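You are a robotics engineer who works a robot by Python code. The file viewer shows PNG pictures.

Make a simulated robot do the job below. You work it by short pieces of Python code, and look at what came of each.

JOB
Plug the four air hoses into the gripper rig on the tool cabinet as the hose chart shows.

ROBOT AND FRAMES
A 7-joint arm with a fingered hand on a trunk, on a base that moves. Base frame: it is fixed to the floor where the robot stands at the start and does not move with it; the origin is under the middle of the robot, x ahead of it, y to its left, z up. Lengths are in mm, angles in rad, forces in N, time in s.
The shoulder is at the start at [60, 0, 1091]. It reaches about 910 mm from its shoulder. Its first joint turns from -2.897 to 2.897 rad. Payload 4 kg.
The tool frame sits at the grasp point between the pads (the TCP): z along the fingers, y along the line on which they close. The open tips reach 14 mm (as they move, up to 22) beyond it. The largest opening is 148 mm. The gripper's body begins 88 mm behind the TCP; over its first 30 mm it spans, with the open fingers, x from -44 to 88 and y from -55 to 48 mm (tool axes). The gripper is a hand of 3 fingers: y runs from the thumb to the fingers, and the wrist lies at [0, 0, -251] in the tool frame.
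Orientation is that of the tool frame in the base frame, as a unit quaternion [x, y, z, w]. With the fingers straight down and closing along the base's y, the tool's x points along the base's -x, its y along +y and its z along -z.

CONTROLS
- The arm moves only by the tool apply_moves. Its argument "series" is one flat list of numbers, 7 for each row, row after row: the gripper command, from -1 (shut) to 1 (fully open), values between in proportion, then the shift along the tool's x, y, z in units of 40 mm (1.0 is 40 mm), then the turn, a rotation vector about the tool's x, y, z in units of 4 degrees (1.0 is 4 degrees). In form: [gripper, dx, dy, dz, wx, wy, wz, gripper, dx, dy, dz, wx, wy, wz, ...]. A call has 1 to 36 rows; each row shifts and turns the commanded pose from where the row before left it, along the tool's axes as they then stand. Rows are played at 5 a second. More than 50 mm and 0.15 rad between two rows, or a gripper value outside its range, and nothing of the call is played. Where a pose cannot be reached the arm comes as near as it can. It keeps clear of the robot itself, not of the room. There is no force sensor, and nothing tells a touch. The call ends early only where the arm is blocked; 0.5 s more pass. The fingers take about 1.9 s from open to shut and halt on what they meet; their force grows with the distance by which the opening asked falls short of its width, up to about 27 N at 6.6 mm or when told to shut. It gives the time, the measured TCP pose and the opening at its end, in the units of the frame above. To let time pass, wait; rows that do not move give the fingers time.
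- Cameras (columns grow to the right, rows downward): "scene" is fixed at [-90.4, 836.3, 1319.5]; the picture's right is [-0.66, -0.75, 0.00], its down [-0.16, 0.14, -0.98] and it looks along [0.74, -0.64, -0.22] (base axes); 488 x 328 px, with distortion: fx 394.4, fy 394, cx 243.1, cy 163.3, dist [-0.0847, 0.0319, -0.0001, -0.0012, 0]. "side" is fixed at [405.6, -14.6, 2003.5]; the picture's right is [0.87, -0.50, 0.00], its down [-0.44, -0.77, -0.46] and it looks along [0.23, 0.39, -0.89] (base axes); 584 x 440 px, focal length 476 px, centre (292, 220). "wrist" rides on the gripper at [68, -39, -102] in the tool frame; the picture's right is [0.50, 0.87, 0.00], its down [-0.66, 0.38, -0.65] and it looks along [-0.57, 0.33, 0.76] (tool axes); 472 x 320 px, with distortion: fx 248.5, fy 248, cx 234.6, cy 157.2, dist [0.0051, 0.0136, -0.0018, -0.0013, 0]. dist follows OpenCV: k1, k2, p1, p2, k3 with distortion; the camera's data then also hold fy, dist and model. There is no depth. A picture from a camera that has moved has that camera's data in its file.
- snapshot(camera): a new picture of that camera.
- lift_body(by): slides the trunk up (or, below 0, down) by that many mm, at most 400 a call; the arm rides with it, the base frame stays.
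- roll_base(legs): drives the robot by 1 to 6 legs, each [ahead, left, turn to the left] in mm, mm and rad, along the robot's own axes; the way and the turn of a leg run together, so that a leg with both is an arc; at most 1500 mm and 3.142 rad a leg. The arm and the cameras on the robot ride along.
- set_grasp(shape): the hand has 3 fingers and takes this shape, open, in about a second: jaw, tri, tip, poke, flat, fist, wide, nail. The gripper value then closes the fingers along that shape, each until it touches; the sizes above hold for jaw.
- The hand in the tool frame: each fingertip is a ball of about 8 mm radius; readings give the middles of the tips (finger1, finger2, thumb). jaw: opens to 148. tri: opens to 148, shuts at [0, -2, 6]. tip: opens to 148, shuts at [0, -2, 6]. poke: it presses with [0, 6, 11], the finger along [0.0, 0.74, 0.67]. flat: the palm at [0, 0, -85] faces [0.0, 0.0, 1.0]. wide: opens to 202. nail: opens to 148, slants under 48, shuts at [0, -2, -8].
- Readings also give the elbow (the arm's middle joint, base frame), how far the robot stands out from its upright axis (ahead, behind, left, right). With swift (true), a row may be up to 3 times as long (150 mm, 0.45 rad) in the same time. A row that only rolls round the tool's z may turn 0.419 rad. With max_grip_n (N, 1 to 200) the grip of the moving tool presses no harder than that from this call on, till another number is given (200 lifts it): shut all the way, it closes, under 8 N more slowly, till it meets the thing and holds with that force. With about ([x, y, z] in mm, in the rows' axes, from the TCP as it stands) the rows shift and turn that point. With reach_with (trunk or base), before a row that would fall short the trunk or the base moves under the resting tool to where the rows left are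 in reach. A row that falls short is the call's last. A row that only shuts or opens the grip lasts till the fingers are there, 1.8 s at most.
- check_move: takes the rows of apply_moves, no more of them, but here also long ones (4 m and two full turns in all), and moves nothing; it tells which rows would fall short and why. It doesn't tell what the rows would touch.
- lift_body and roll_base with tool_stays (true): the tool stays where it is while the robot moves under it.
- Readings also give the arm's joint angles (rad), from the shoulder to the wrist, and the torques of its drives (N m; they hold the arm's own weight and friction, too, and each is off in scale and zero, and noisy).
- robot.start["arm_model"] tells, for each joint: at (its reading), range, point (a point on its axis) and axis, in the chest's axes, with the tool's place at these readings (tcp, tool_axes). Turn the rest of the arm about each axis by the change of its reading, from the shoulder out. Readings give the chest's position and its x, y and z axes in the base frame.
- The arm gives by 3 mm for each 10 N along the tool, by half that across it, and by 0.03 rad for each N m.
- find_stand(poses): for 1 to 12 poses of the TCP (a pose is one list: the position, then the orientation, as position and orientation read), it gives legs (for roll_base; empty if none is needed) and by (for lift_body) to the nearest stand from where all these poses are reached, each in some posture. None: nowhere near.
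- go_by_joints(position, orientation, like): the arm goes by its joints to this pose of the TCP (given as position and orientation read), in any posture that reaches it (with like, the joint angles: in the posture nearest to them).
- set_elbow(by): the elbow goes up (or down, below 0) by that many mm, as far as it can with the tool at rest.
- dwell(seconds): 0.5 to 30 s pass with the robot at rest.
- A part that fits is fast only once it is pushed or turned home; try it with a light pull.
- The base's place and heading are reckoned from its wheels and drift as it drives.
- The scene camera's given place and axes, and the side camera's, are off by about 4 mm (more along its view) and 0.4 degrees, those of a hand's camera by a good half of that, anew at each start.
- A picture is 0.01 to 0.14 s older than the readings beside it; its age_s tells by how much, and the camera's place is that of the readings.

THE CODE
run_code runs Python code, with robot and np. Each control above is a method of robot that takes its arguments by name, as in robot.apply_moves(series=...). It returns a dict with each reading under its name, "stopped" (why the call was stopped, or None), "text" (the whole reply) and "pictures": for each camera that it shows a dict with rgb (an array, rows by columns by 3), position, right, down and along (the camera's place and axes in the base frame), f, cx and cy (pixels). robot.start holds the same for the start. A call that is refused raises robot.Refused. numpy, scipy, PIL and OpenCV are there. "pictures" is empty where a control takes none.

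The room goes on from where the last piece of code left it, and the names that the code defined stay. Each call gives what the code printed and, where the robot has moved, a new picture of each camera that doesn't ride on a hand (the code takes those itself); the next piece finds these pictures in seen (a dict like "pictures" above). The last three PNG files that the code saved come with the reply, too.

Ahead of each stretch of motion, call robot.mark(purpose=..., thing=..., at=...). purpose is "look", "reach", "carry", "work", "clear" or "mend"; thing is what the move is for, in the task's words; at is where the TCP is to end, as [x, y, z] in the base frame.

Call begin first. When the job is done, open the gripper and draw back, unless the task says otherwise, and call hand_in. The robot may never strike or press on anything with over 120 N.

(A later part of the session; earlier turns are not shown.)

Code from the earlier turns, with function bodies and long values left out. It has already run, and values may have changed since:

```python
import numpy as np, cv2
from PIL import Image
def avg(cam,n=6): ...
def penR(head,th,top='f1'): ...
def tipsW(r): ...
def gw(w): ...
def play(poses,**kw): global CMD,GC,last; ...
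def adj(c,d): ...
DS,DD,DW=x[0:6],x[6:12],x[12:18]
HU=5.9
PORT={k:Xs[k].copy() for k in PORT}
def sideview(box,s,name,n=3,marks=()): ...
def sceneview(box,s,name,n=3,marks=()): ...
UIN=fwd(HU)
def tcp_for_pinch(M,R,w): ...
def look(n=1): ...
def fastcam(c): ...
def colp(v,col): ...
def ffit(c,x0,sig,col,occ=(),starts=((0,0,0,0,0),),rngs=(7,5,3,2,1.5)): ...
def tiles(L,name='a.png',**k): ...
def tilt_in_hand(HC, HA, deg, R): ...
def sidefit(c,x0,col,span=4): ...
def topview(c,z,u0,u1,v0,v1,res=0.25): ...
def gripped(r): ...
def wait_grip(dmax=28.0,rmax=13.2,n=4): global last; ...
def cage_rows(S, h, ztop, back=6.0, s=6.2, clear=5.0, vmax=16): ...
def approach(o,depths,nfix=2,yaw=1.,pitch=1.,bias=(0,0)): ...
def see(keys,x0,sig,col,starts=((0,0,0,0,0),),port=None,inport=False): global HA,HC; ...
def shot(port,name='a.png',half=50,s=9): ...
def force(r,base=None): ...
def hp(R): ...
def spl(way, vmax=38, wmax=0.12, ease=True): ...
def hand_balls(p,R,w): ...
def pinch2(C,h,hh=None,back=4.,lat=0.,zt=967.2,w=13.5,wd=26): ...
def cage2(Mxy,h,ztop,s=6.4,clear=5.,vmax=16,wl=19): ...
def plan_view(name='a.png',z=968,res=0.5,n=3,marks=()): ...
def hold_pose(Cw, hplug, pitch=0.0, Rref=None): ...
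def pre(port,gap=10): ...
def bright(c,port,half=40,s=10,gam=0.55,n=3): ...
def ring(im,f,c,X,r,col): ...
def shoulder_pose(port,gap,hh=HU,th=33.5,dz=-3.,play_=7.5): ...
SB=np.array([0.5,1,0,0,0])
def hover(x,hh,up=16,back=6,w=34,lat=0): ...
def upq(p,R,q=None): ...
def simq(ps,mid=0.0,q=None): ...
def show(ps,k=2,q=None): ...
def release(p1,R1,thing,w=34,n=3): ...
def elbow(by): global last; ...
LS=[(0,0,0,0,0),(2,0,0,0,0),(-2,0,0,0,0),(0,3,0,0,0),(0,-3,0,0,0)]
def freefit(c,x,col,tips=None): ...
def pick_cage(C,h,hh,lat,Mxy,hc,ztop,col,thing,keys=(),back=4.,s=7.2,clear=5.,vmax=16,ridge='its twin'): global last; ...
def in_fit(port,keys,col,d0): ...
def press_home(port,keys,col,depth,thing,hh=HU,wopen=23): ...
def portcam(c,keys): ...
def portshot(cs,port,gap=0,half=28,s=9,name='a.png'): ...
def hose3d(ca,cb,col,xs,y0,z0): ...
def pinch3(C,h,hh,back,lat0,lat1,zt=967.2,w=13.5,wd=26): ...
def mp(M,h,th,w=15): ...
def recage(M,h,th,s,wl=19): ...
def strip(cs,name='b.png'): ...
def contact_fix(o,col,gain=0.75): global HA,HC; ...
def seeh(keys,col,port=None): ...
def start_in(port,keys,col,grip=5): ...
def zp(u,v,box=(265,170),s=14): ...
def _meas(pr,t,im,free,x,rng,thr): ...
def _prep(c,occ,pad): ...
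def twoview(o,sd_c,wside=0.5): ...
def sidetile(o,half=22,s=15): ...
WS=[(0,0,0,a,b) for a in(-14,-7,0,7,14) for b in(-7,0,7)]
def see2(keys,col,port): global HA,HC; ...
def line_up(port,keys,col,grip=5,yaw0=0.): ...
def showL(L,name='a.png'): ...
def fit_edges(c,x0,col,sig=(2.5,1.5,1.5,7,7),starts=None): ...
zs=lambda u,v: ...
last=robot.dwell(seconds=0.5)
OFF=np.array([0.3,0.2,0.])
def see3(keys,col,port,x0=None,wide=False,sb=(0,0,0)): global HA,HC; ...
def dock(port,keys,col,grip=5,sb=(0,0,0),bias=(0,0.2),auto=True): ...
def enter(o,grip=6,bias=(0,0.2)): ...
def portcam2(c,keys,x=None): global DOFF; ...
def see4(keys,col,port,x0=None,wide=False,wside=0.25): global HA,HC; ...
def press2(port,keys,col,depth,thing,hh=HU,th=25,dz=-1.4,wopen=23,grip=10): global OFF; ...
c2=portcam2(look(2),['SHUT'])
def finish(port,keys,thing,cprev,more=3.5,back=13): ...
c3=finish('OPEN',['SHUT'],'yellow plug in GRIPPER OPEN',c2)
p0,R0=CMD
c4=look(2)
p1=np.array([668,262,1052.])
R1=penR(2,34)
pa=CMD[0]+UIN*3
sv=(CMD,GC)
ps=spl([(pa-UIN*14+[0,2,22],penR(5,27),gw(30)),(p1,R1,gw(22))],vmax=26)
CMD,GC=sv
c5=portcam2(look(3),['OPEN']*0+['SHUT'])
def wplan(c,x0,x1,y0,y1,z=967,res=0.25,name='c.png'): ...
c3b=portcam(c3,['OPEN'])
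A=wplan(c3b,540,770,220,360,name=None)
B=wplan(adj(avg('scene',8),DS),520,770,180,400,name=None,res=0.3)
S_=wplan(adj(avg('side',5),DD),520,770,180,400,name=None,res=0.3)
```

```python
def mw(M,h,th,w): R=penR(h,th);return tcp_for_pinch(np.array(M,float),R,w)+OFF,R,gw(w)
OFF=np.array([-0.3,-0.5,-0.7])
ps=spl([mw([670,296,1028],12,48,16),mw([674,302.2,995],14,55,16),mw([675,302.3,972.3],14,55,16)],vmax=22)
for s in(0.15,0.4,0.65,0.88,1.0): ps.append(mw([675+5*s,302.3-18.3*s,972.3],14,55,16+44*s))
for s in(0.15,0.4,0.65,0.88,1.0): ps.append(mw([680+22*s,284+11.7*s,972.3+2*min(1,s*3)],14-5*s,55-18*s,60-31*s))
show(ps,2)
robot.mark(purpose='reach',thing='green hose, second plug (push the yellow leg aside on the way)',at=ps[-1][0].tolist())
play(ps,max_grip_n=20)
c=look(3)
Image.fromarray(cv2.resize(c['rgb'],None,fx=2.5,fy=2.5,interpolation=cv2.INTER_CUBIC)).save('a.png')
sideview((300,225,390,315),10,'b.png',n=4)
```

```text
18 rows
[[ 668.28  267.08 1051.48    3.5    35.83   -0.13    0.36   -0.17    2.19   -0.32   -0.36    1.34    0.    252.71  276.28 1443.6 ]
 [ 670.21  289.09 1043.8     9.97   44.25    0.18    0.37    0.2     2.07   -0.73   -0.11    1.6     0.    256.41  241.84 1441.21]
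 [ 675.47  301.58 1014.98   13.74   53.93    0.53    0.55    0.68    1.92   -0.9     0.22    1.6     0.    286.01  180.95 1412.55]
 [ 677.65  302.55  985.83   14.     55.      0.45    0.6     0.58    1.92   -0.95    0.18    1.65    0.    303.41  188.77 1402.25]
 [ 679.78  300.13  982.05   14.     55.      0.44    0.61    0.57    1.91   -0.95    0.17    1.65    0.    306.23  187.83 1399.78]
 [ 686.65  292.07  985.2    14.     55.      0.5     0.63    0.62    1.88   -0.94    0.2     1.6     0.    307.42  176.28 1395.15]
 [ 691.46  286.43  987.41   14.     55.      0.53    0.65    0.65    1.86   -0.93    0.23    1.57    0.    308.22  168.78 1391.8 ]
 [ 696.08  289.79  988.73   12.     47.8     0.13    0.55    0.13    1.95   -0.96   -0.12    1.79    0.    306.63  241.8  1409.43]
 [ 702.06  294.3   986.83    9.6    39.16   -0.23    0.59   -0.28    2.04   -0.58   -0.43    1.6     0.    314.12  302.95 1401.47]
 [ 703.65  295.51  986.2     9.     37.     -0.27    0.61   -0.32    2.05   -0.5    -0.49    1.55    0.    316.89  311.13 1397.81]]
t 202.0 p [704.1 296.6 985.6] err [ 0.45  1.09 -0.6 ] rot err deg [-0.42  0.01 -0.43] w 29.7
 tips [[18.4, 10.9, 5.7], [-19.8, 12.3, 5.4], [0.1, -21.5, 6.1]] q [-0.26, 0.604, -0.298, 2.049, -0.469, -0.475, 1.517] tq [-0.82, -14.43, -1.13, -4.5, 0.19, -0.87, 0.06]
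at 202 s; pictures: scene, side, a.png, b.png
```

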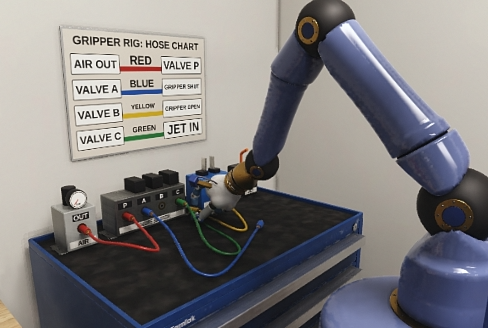

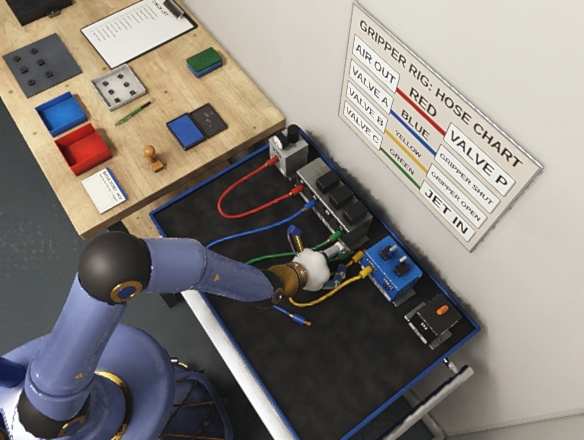

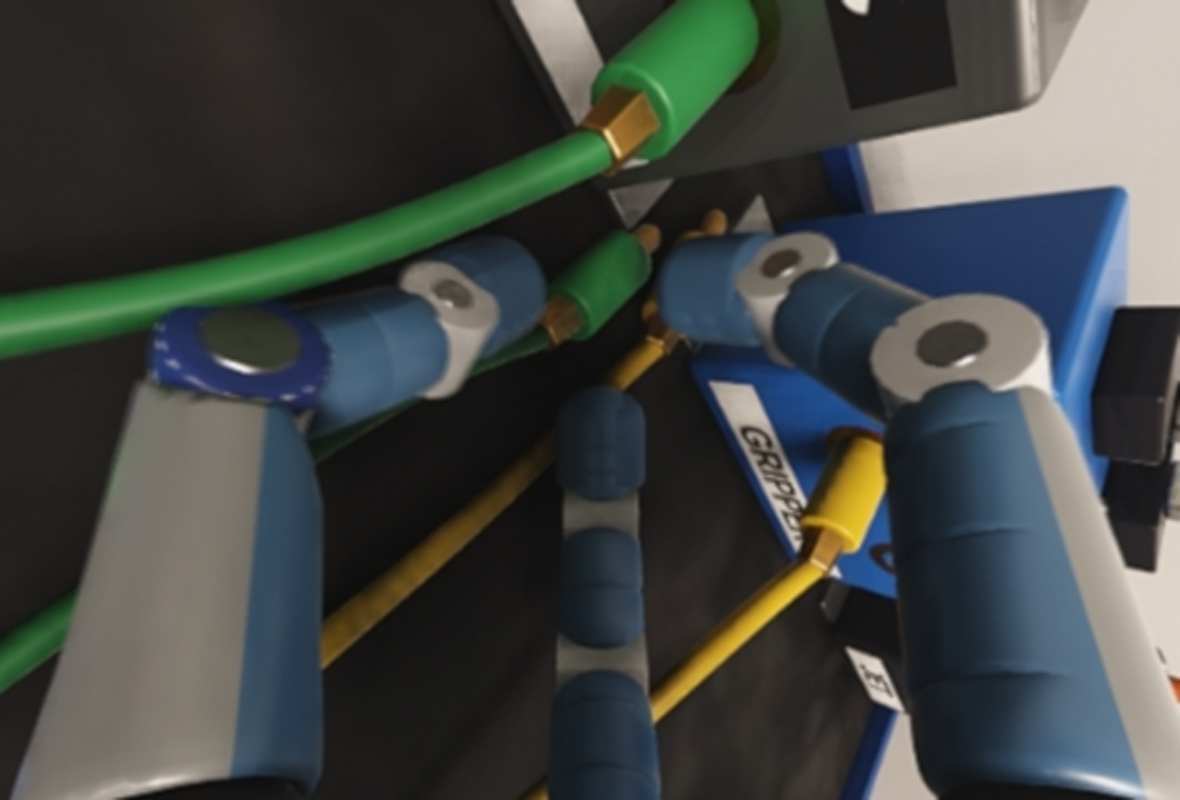

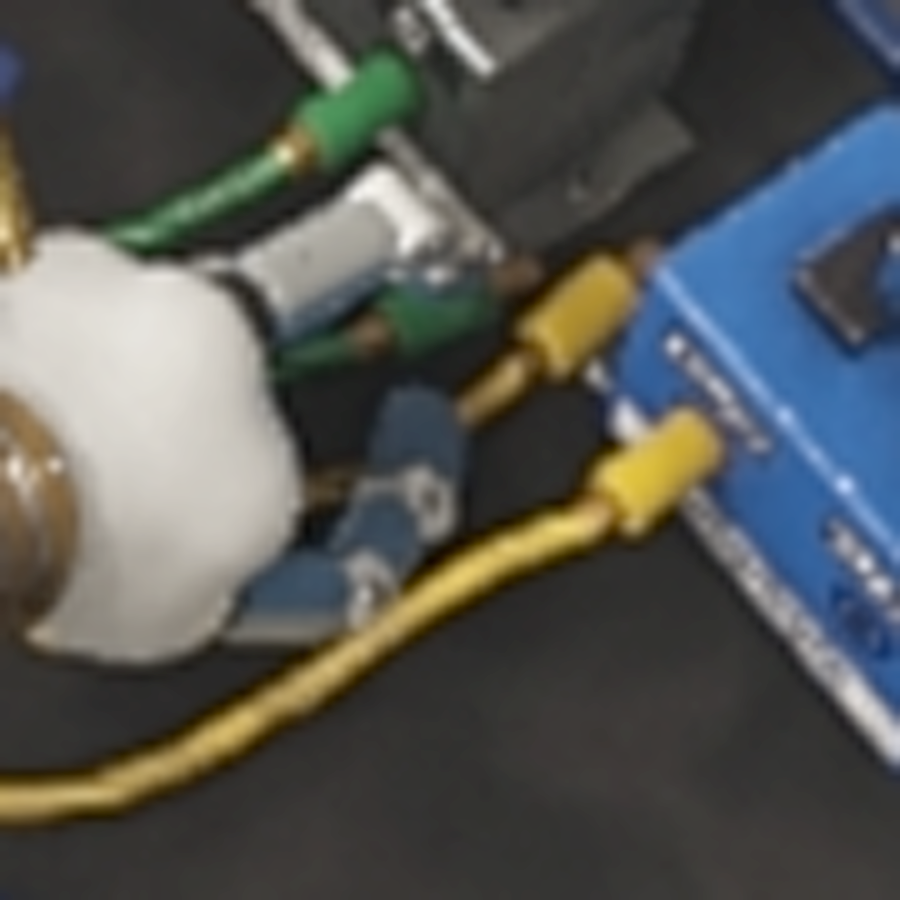

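```python
DOFF=None
og=see([],np.r_[724,295.5,970.4,3,0],(3,3,.3,6,1),'g',LS+[(4,0,0,0,0),(-4,0,0,0,0)]);freefit(og['c'],og['x'],'g')
cc_=og['c']
# the two seated plugs give the true height of the camera
for k,col in(('C','g'),('OPEN','y')):
    x0=np.r_[PORT[k]-UIN*14.3,HU,0];s=ffit(cc_,x0,(3,3,3,.5,.5),col,(),[(0,0,0,0,0),(0,2,0,0,0),(0,-2,0,0,0),(0,0,2,0,0),(0,0,-2,0,0)],rngs=(4,3,2,1.5));print(k,s[1]-x0,s[2],s[3])
sdn=adj(avg('side',4),DD);s=sidefit(sdn,np.r_[746,274,970.4,15,0],'y',span=3);print('y1',s[1],s[3])
tiles([og],'a.png');_=wplan(cc_,640,780,220,350,name='b.png',res=0.18)
```

```text
ports [] cmd-true [-0.65 -0.73 -0.14] plug [722.88 298.41 970.2   -2.68  -3.08] q [1.   0.78] tips [[-2.9, 0.2, 29.7], [-16.9, -23.7, 3.4], [-23.8, 14.9, 2.5]]
  free fit [726.25 296.25 966.55  -1.51  -1.94] sd [0.87 0.53 0.94 0.41 0.52] q [1.  0.8]
C [-0.61 -0.66 -0.58 -0.35  0.46] [0.53 0.09 0.34 0.18 0.3 ] (np.float64(0.7368421052631579), np.float64(0.5347990807779717))
OPEN [-0.25 -1.8  -0.15  0.09 -0.23] [0.65 0.78 0.39 0.43 0.32] (np.float64(0.6842105263157895), np.float64(0.4973340148453093))
y1 [751.28 281.47 970.4   11.64   0.  ] (np.float64(0.8947368421052632), np.float64(0.8682141079687914))
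at 202 s; pictures: a.png, b.png
```

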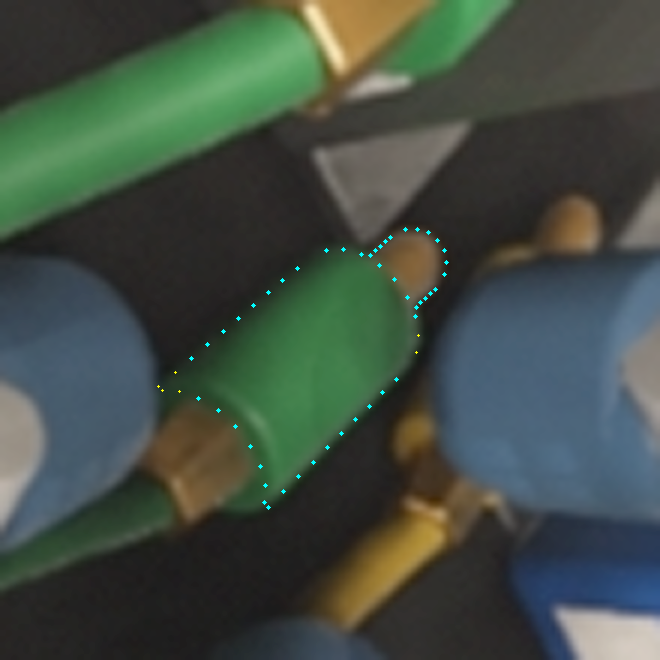

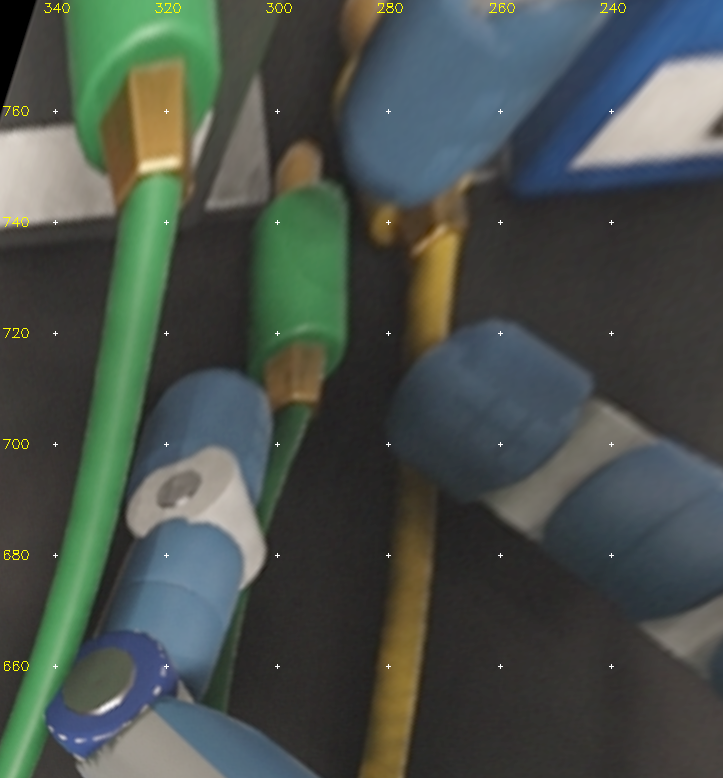

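```python
OFF=np.array([-0.65,-0.7,-0.6])
def mw2(M,h,th,w,wa): R=penR(h,th);return tcp_for_pinch(np.array(M,float),R,w)+OFF,R,gw(wa)
ps=[mw([707,297.3,978],9.5,42,25.5),mw([715,298.3,978.5],10,48,22),mw([722,298.4,977],10,52,22),mw([723.7,298.4,973.5],10,52,22),mw([723.7,298.4,970.5],10,52,18.5),mw2([723.7,298.4,967.5],10,52,17,13.5),mw2([723.7,298.4,967.5],10,52,17,13.5)]
robot.mark(purpose='reach',thing='green hose, second plug',at=ps[-1][0].tolist())
play(ps,max_grip_n=4.5);ok=wait_grip(rmax=14,n=2);print(ok,gripped(last))
op=see([],np.r_[723,298.4,970.4,2,0],(2.5,2,.6,8,3),'g',LS)
tiles([op],'a.png');_=wplan(op['c'],640,780,220,350,name='b.png',res=0.18,z=966.5)
```

```text
t 203.9 p [725.4 297.3 979.2] err [-0.41 -0.89  2.49] rot err deg [ 0.02 -0.05 -0.17] w 22.3
 tips [[11.4, 6.4, 2.9], [-10.5, 7.8, 2.9], [0.5, -16.6, 4.3]] q [0.304, 0.674, 0.431, 1.773, -1.019, 0.15, 1.796] tq [-0.58, -11.85, 1.64, -3.2, 0.0, -0.04, -0.05]
True (np.float64(26.801492495754786), np.float64(13.072689603142601))
  ports [] cmd-true [-0.01 -0.32 -2.4 ] plug [725.87 298.58 970.46  -4.41  -0.66] q [1.   0.64] tips [[11.5, 3.0, 14.5], [0.6, -12.3, 3.2], [-7.1, 13.2, 0.3]]
at 204 s; pictures: scene, side, a.png, b.png
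```

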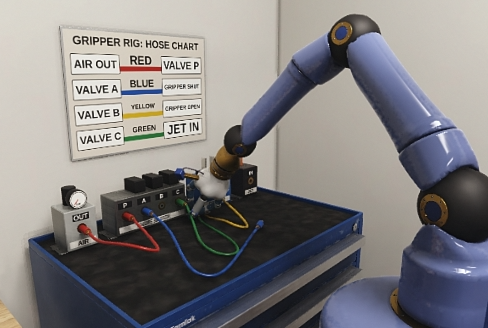

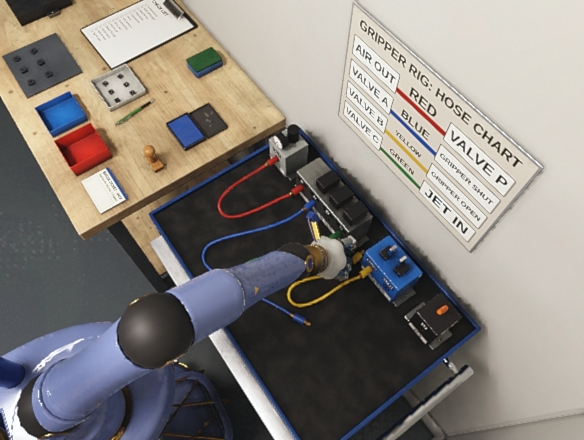

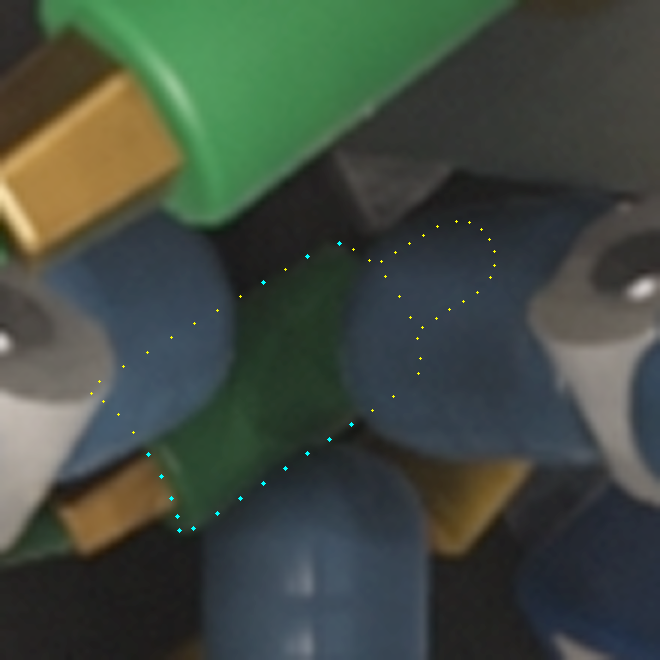

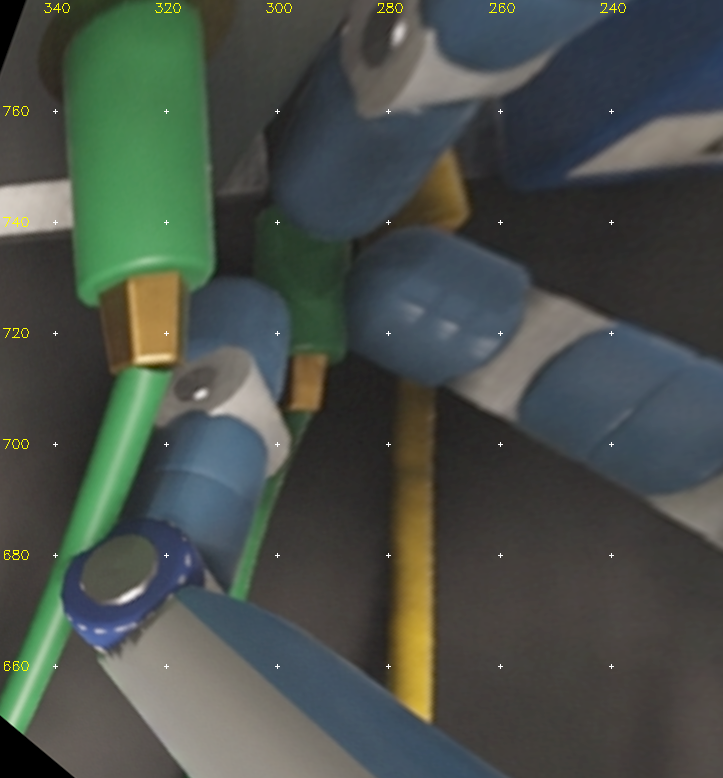

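```python
sdn=adj(avg('side',5),DD)
Image.fromarray(np.hstack([wplan(sdn,600,780,200,340,name=None,res=0.2,z=966.5),wplan(op['c'],600,780,200,340,name=None,res=0.2,z=966.5)])).save('a.png')
def hose_y(c,col,xs,y0,y1,z=966.5):
    pr=fastcam(c)[0];out=[]
    for x in xs:
        Y,X=np.meshgrid(np.arange(y0,y1,0.2),x+np.arange(-3,3.1,1.));p=pr(np.stack([X,Y,X*0+z],-1)).astype(np.float32)
        v=cv2.remap(c['rgb'].astype(np.float32),p[...,0],p[...,1],cv2.INTER_LINEAR).mean(0)
        s={'y':(v[:,0]+v[:,1])/2-v[:,2],'g':v[:,1]-v[:,0],'b':v[:,2]-v[:,0],'r':v[:,0]-v[:,1]}[col];s=s-np.percentile(s,20);m=s>0.4*s.max()
        out.append((x,(Y[0][m].min()+Y[0][m].max())/2,m.sum()*0.2,s.max()))
    return np.array(out)
print(hose_y(op['c'],'y',(665,675,685,695,705),262,288));print(hose_y(og['c'],'y',(650,665,675,685,725),262,288));print(hose_y(sdn,'y',(620,640,655,665,675,685),262,295))
```

```text
[[665.   275.4    6.6  126.25]
 [675.   275.2    6.2   91.73]
 [685.   275.4    6.6   66.9 ]
 [695.   275.3    6.4   32.66]
 [705.   275.1    6.8   21.45]]
[[650.   278.9    6.8   61.11]
 [665.   277.     7.    56.85]
 [675.   275.5    6.4   44.59]
 [685.   275.     6.6   25.44]
 [725.   271.7    6.4   76.98]]
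[[620.   291.9    6.    90.62]
 [640.   288.4   11.    80.29]
 [655.   285.9   18.    22.76]
 [665.   282.4   12.6    7.46]
 [675.   282.1   14.2    2.66]
 [685.   282.5   24.8    5.04]]
at 204 s; pictures: a.png
```

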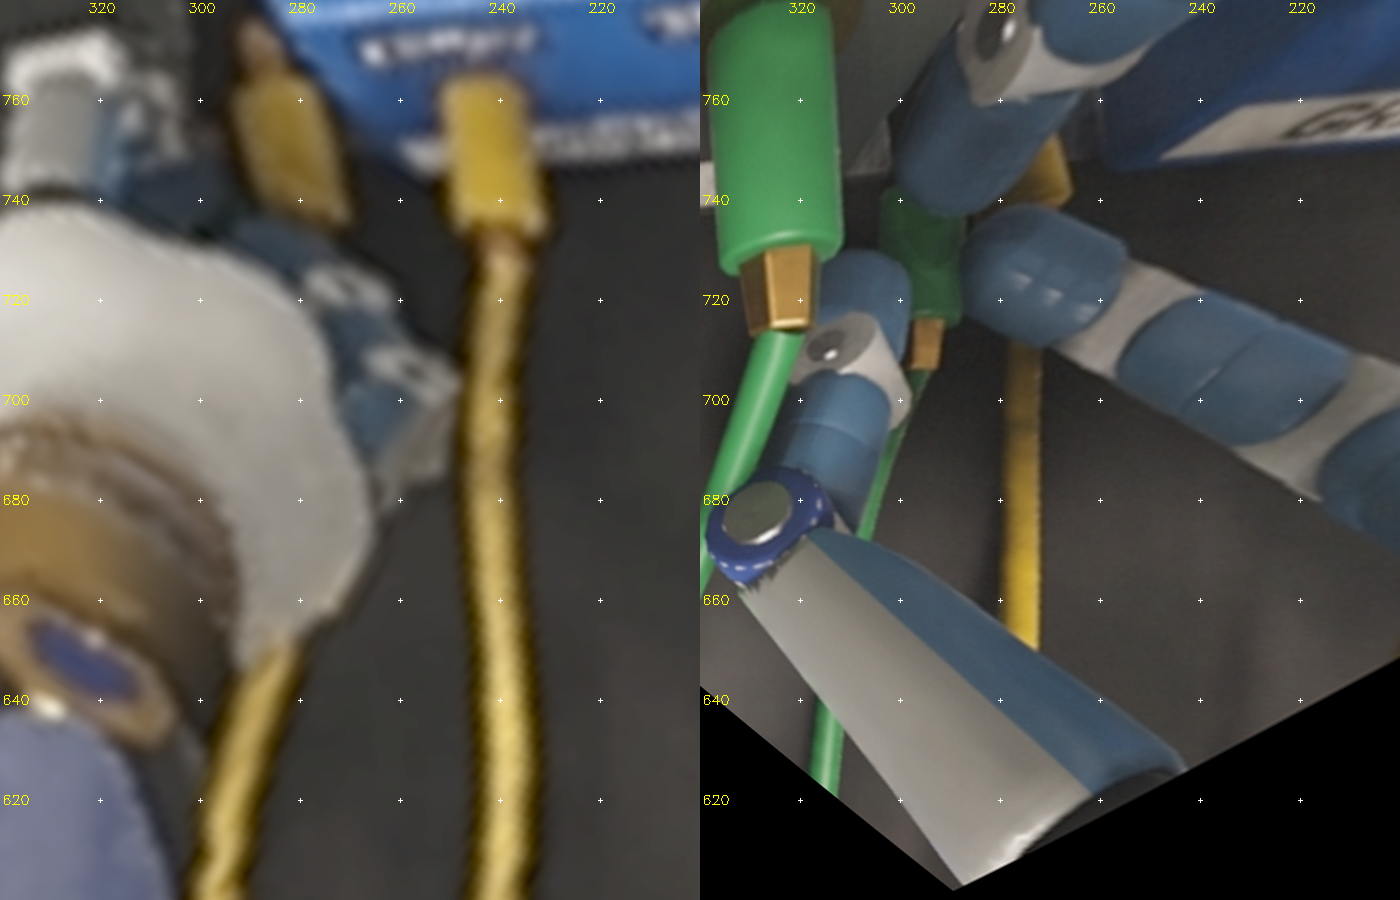

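```python
OFF=np.array([-0.5,-0.5,-0.5])
a=[mp([721.5,298.2,975],9.5,50),mp([714,295,982.5],7,46),mp([706,286,985],3,41),mp([700.5,278.5,983.5],-1,37),mp([699,276.3,980],-3,35),mp([699,276.3,978],-3,35)]
pA,RA,_=a[-1];pB,RB,_=mp([697.3,276.3,970.0],-3,35,13)
b=[(pA+(pB-pA)*k,RA,g) for k,g in((.2,gw(19.5)),(.65,gw(19.5)),(1,gw(19.5)),(1,-1),(1,-1))]
robot.mark(purpose='carry',thing='green plug: rest it on the yellow hose to take a full grip',at=pB.tolist())
cP=op['c'];play(a,max_grip_n=4.5);cQ=look(1);d,rt=gripped(last);print(d,rt)
if d>23:
    play(b,max_grip_n=6);last=robot.dwell(seconds=0.5);print(last['fingertips'],last['grip_width'])
o=see([],np.r_[702,276,976,-10,0],(3,2.5,2,12,8),'g',WS);contact_fix(o,'g')
tiles([o],'a.png');strip([cP,cQ,o['c']])
```

```text
t 205.7 p [697.4 274.4 988.4] err [-0.63 -1.42  1.11] rot err deg [-0.17  0.19  0.01] w 13.3
 tips [[11.8, 6.1, 5.3], [-10.4, 5.8, 4.4], [-0.4, -10.9, 4.7]] q [-0.609, 0.688, -0.66, 2.094, -0.284, -0.503, 1.688] tq [-0.33, -11.48, -2.54, -2.43, 0.07, 0.05, 0.06]
19.467408661658077 13.269099764656376
  ports [] cmd-true [-0.33  1.1  -1.01] plug [699.96 279.71 973.15 -22.7    4.64] q [1.   0.32] tips [[13.3, -0.6, 21.9], [4.6, -14.8, 7.3], [-1.6, 3.6, 7.8]]
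   ray shift -1.7 -> [699.14 280.44 974.37 -22.83   4.35] [0.   0.34] [[14.2, -0.9, 20.7], [5.5, -15.2, 6.0], [-0.7, 3.3, 6.5]] None
at 206 s; pictures: scene, side, a.png, b.png
```

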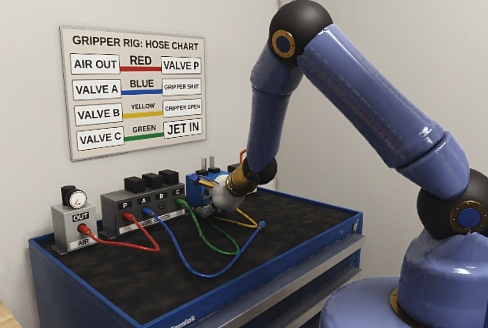

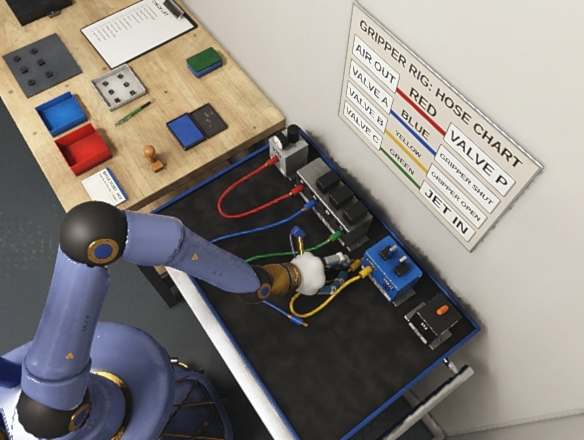

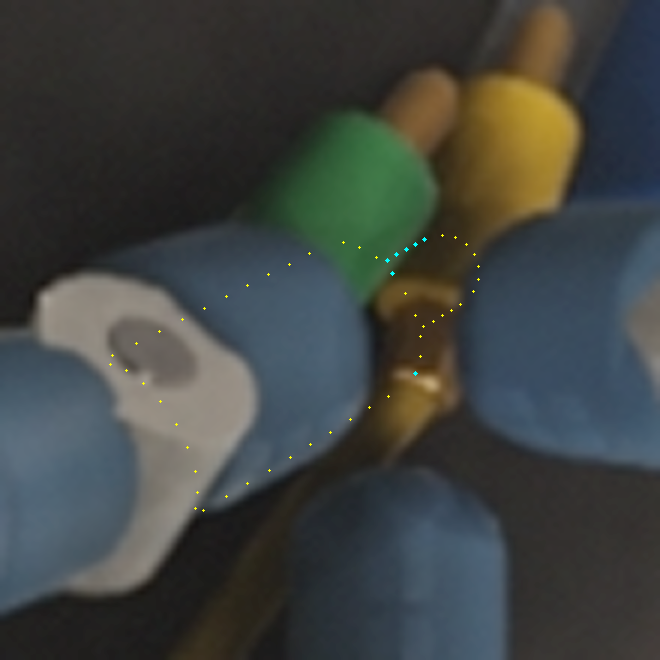

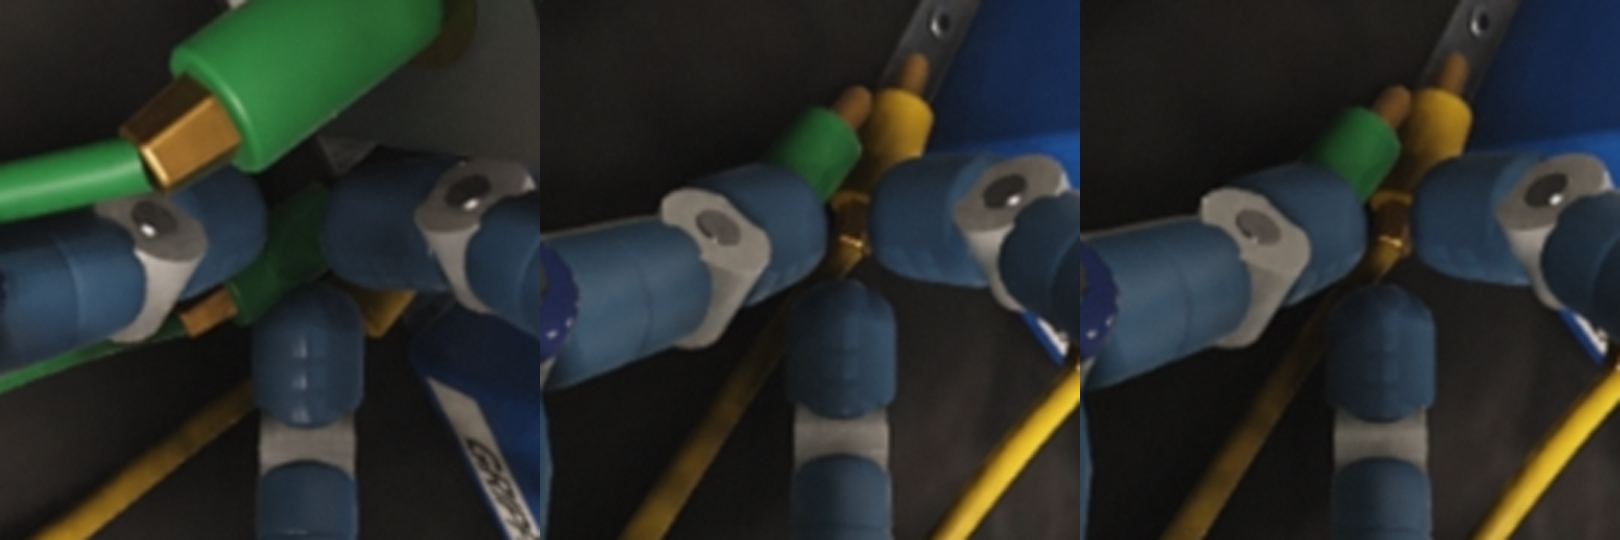

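```python
from PIL import Image
names=[n for n,v in list(globals().items()) if callable(v) and getattr(v,'__module__',None) in (None,'__main__',globals().get('__name__'))]
c=look(2)
Image.fromarray(c['rgb']).resize((1416,960),Image.BICUBIC).save('b.png')
sd=plan_view('a.png')
im=wplan(c,640,790,215,350,z=968,res=0.2,name='c.png')
```

```text
at 209 s; pictures: b.png, a.png, c.png
```

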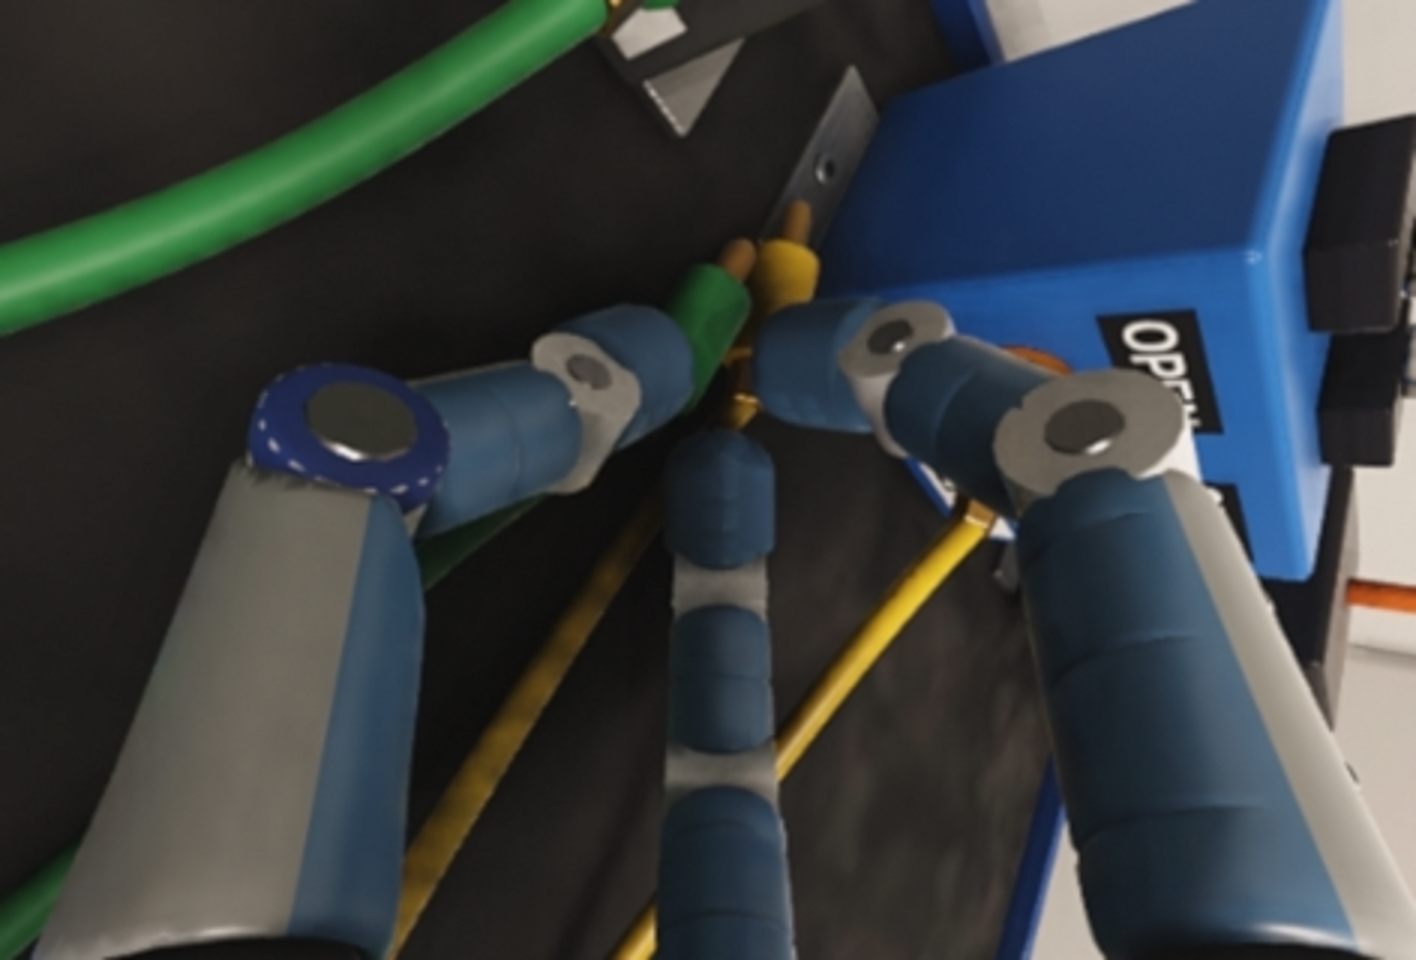

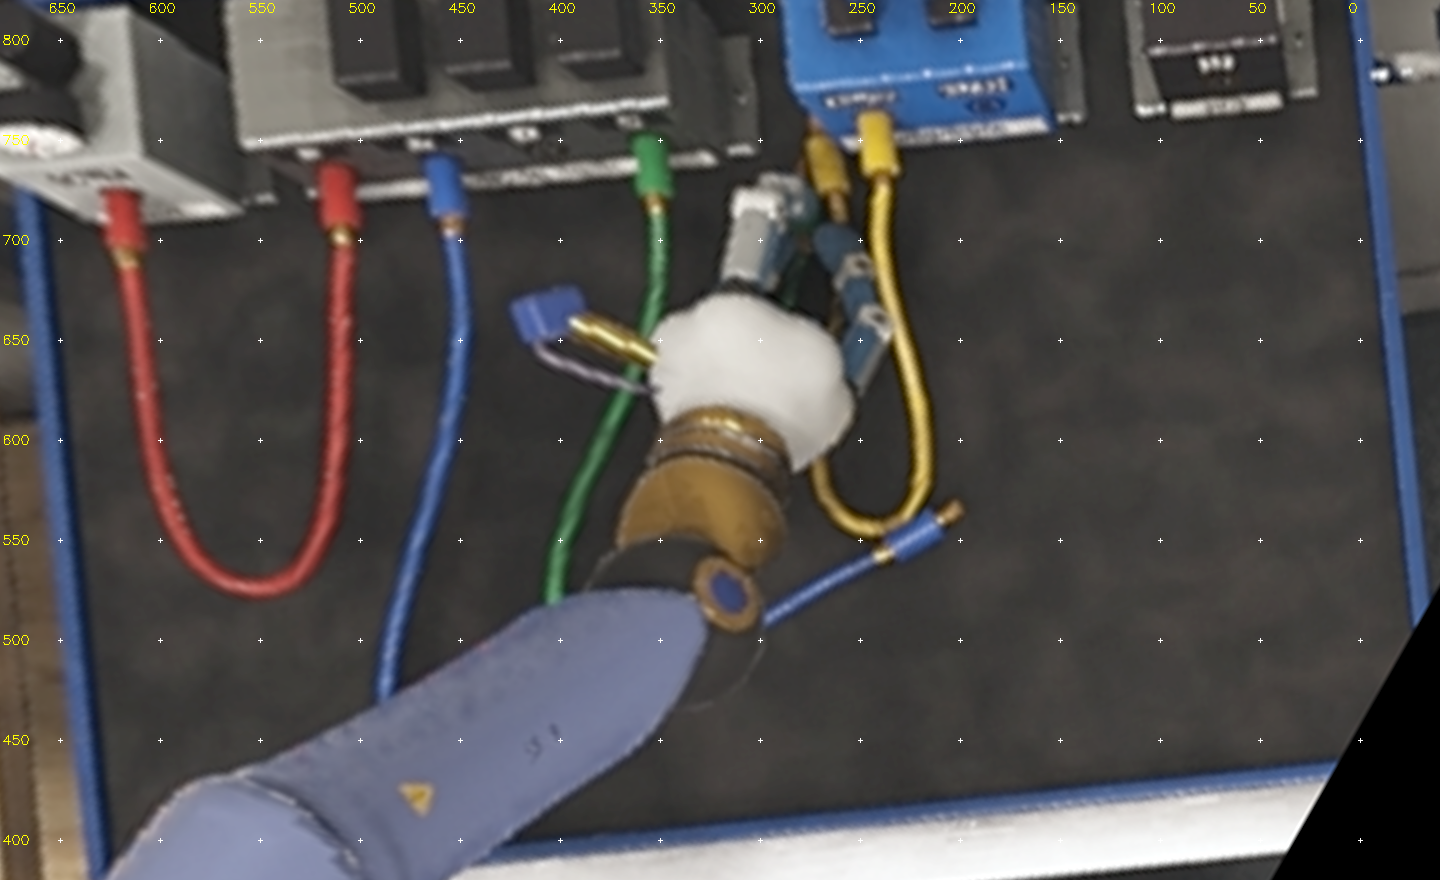

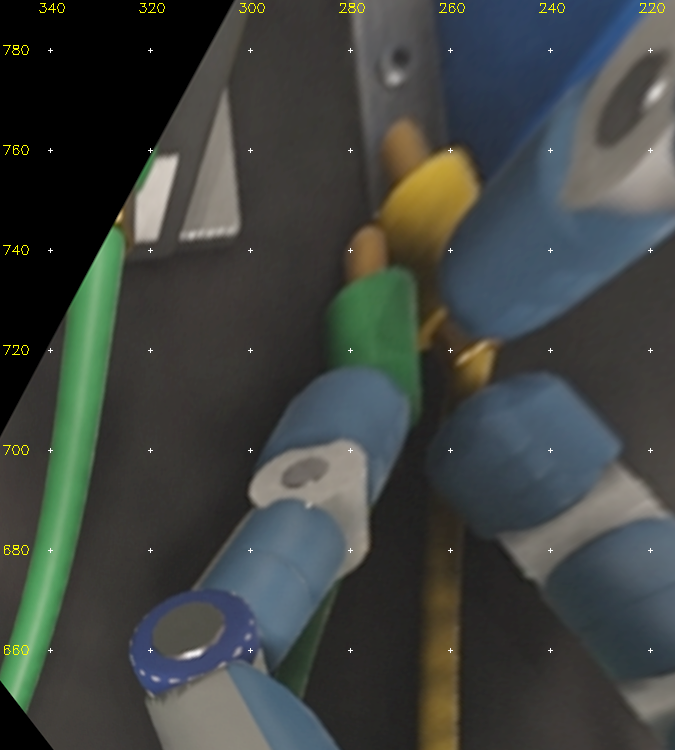

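```python
print(np.array(tipsW(last)).round(1))
og=see([],np.array([712,279,970.4,-12,0.]),(3,3,.3,8,1),'g',[(0,0,0,0,0),(3,0,0,0,0),(-3,0,0,0,0),(0,3,0,0,0),(0,-3,0,0,0),(0,0,0,8,0),(0,0,0,-8,0)])
oy=see([],np.array([738,267,970.8,12,0.]),(3,3,.5,8,2),'y',[(0,0,0,0,0),(3,0,0,0,0),(-3,0,0,0,0),(0,3,0,0,0),(0,-3,0,0,0),(0,0,0,8,0),(0,0,0,-8,0)])
tiles([og,oy],'a.png')
print(sidefit(sd,np.array([738,267,970.6,12,0.]),'y')[1]-SB)
print(hose_y(c,'y',[600,620,640,660,680],245,280))
print(hose_y(c,'g',[640,650,660,670],275,310))
print(force(last))
sceneview((150,130,330,250),7,'b.png')
```

```text
[[709.4 274.4 996.2]
 [696.9 264.2 980.9]
 [698.4 283.6 980.9]]
  ports [] cmd-true [-0.14  0.86 -0.61] plug [714.05 277.83 970.36  -0.04  -1.98] q [1.   0.68] tips [[-4.7, -2.9, 25.2], [-16.7, -13.1, 9.5], [-15.2, 6.3, 9.5]]
  ports [] cmd-true [-0.14  0.86 -0.61] plug [736.98 263.05 970.45  16.19  -5.41] q [0.75 0.6 ] tips [[-24.7, 18.9, 23.0], [-38.0, 12.6, 6.4], [-31.3, 30.8, 7.1]]
[734.43 264.42 970.6   14.67  -0.12]
[[600.   278.     3.8    2.8 ]
 [620.   260.9    9.6   79.82]
 [640.   261.     7.4   58.39]
 [660.   260.5    6.8   43.45]
 [680.   262.2   11.4   12.13]]
[[640.   287.8   15.    26.92]
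 [650.   294.4   13.    26.45]
 [660.   295.4   17.    12.95]
 [670.   293.2   17.4   21.84]]
[-0.05 -0.13 -0.01 -0.42  0.03 -0.14 -0.  ]
at 209 s; pictures: a.png, b.png
```

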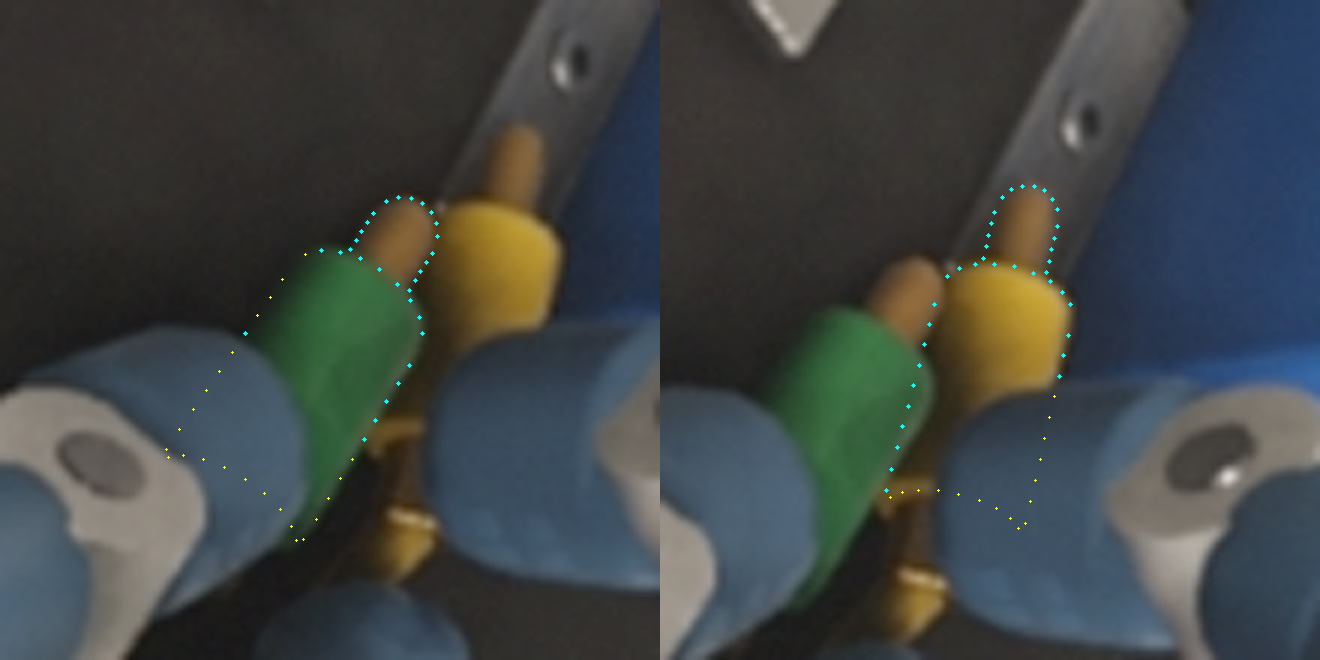

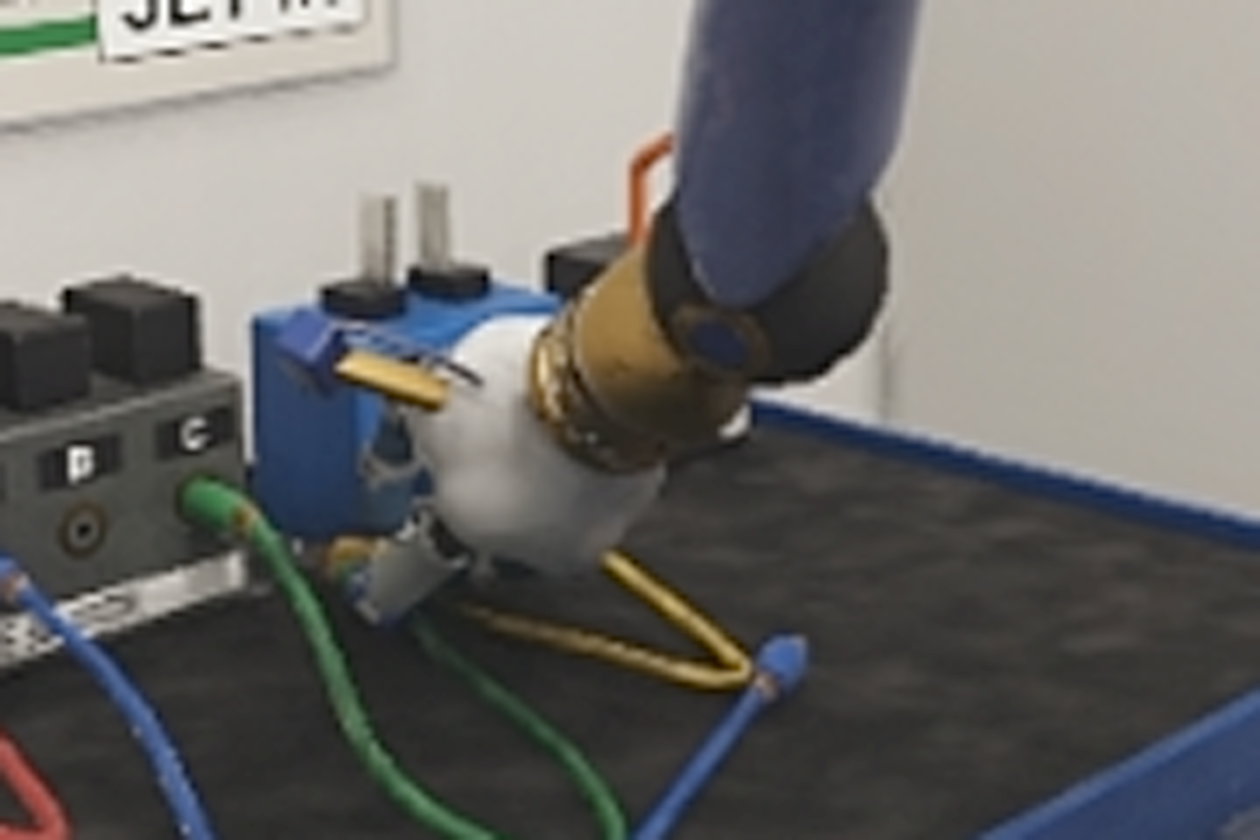

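```python
ps=spl([mw([696,278,988],-3,37,20),mw([684,289,990],-2,48,28)],vmax=14,wmax=0.08)
show(ps)
robot.mark(purpose='mend',thing='green hose, free plug: get a fingertip between it and the yellow hose',at=ps[-1][0].tolist())
play(ps,max_grip_n=20)
c=look(2);print(np.array(tipsW(last)).round(1))
og=see([],np.array([714,278,970.4,-5,0.]),(3,3,.3,8,1),'g',LS+[(0,0,0,8,0),(0,0,0,-8,0)])
oy=see([],np.array([736,264,970.6,15,0.]),(3,3,.3,8,1),'y',LS+[(0,0,0,8,0),(0,0,0,-8,0)])
tiles([og,oy],'a.png')
im=wplan(c,620,780,215,350,z=969,res=0.2,name='c.png')
Image.fromarray(c['rgb']).resize((1416,960),Image.BICUBIC).save('b.png')
```

```text
6 rows
[[ 697.68  276.04  991.83   -3.     35.28   -0.61    0.67   -0.66    2.1    -0.29   -0.49    1.69    0.    304.87  378.41 1385.63]
 [ 692.68  281.61 1000.54   -2.68   41.31   -0.53    0.58   -0.56    2.05   -0.44   -0.3     1.76    0.    292.78  353.44 1404.94]
 [ 688.35  287.42 1001.31   -2.1    47.07   -0.36    0.52   -0.35    1.99   -0.61   -0.11    1.83    0.    289.95  321.2  1415.64]
 [ 687.66  288.35 1001.32   -2.     48.     -0.32    0.51   -0.3     1.98   -0.63   -0.08    1.84    0.    289.99  314.62 1416.9 ]]
t 210.4 p [ 686.8  287.8 1001.1] err [-0.86 -0.55 -0.22] rot err deg [-0.21 -0.16 -0.42] w 28.1
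 tips [[18.9, 10.3, 5.9], [-18.9, 11.2, 5.7], [-0.4, -22.4, 7.4]] q [-0.342, 0.513, -0.319, 1.988, -0.586, -0.082, 1.805] tq [-0.25, -14.79, -0.96, -5.06, -0.02, -0.61, 0.09]
[[ 706.7  287.5 1011.2]
 [ 681.8  268.8  989.7]
 [ 684.   307.1  987.8]]
  ports [] cmd-true [ 0.2   0.31 -0.56] plug [716.49 280.74 970.29  -7.1   -2.19] q [1.  0.7] tips [[-11.5, 5.9, 41.2], [-33.0, -15.8, 19.0], [-35.6, 22.4, 16.9]]
  ports [] cmd-true [ 0.2   0.31 -0.56] plug [733.8  264.16 970.53  13.32  -1.42] q [0.88 0.59] tips [[-21.3, 29.1, 40.9], [-49.3, 16.6, 18.8], [-38.3, 53.3, 17.1]]
at 210 s; pictures: scene, side, a.png, c.png, b.png
```

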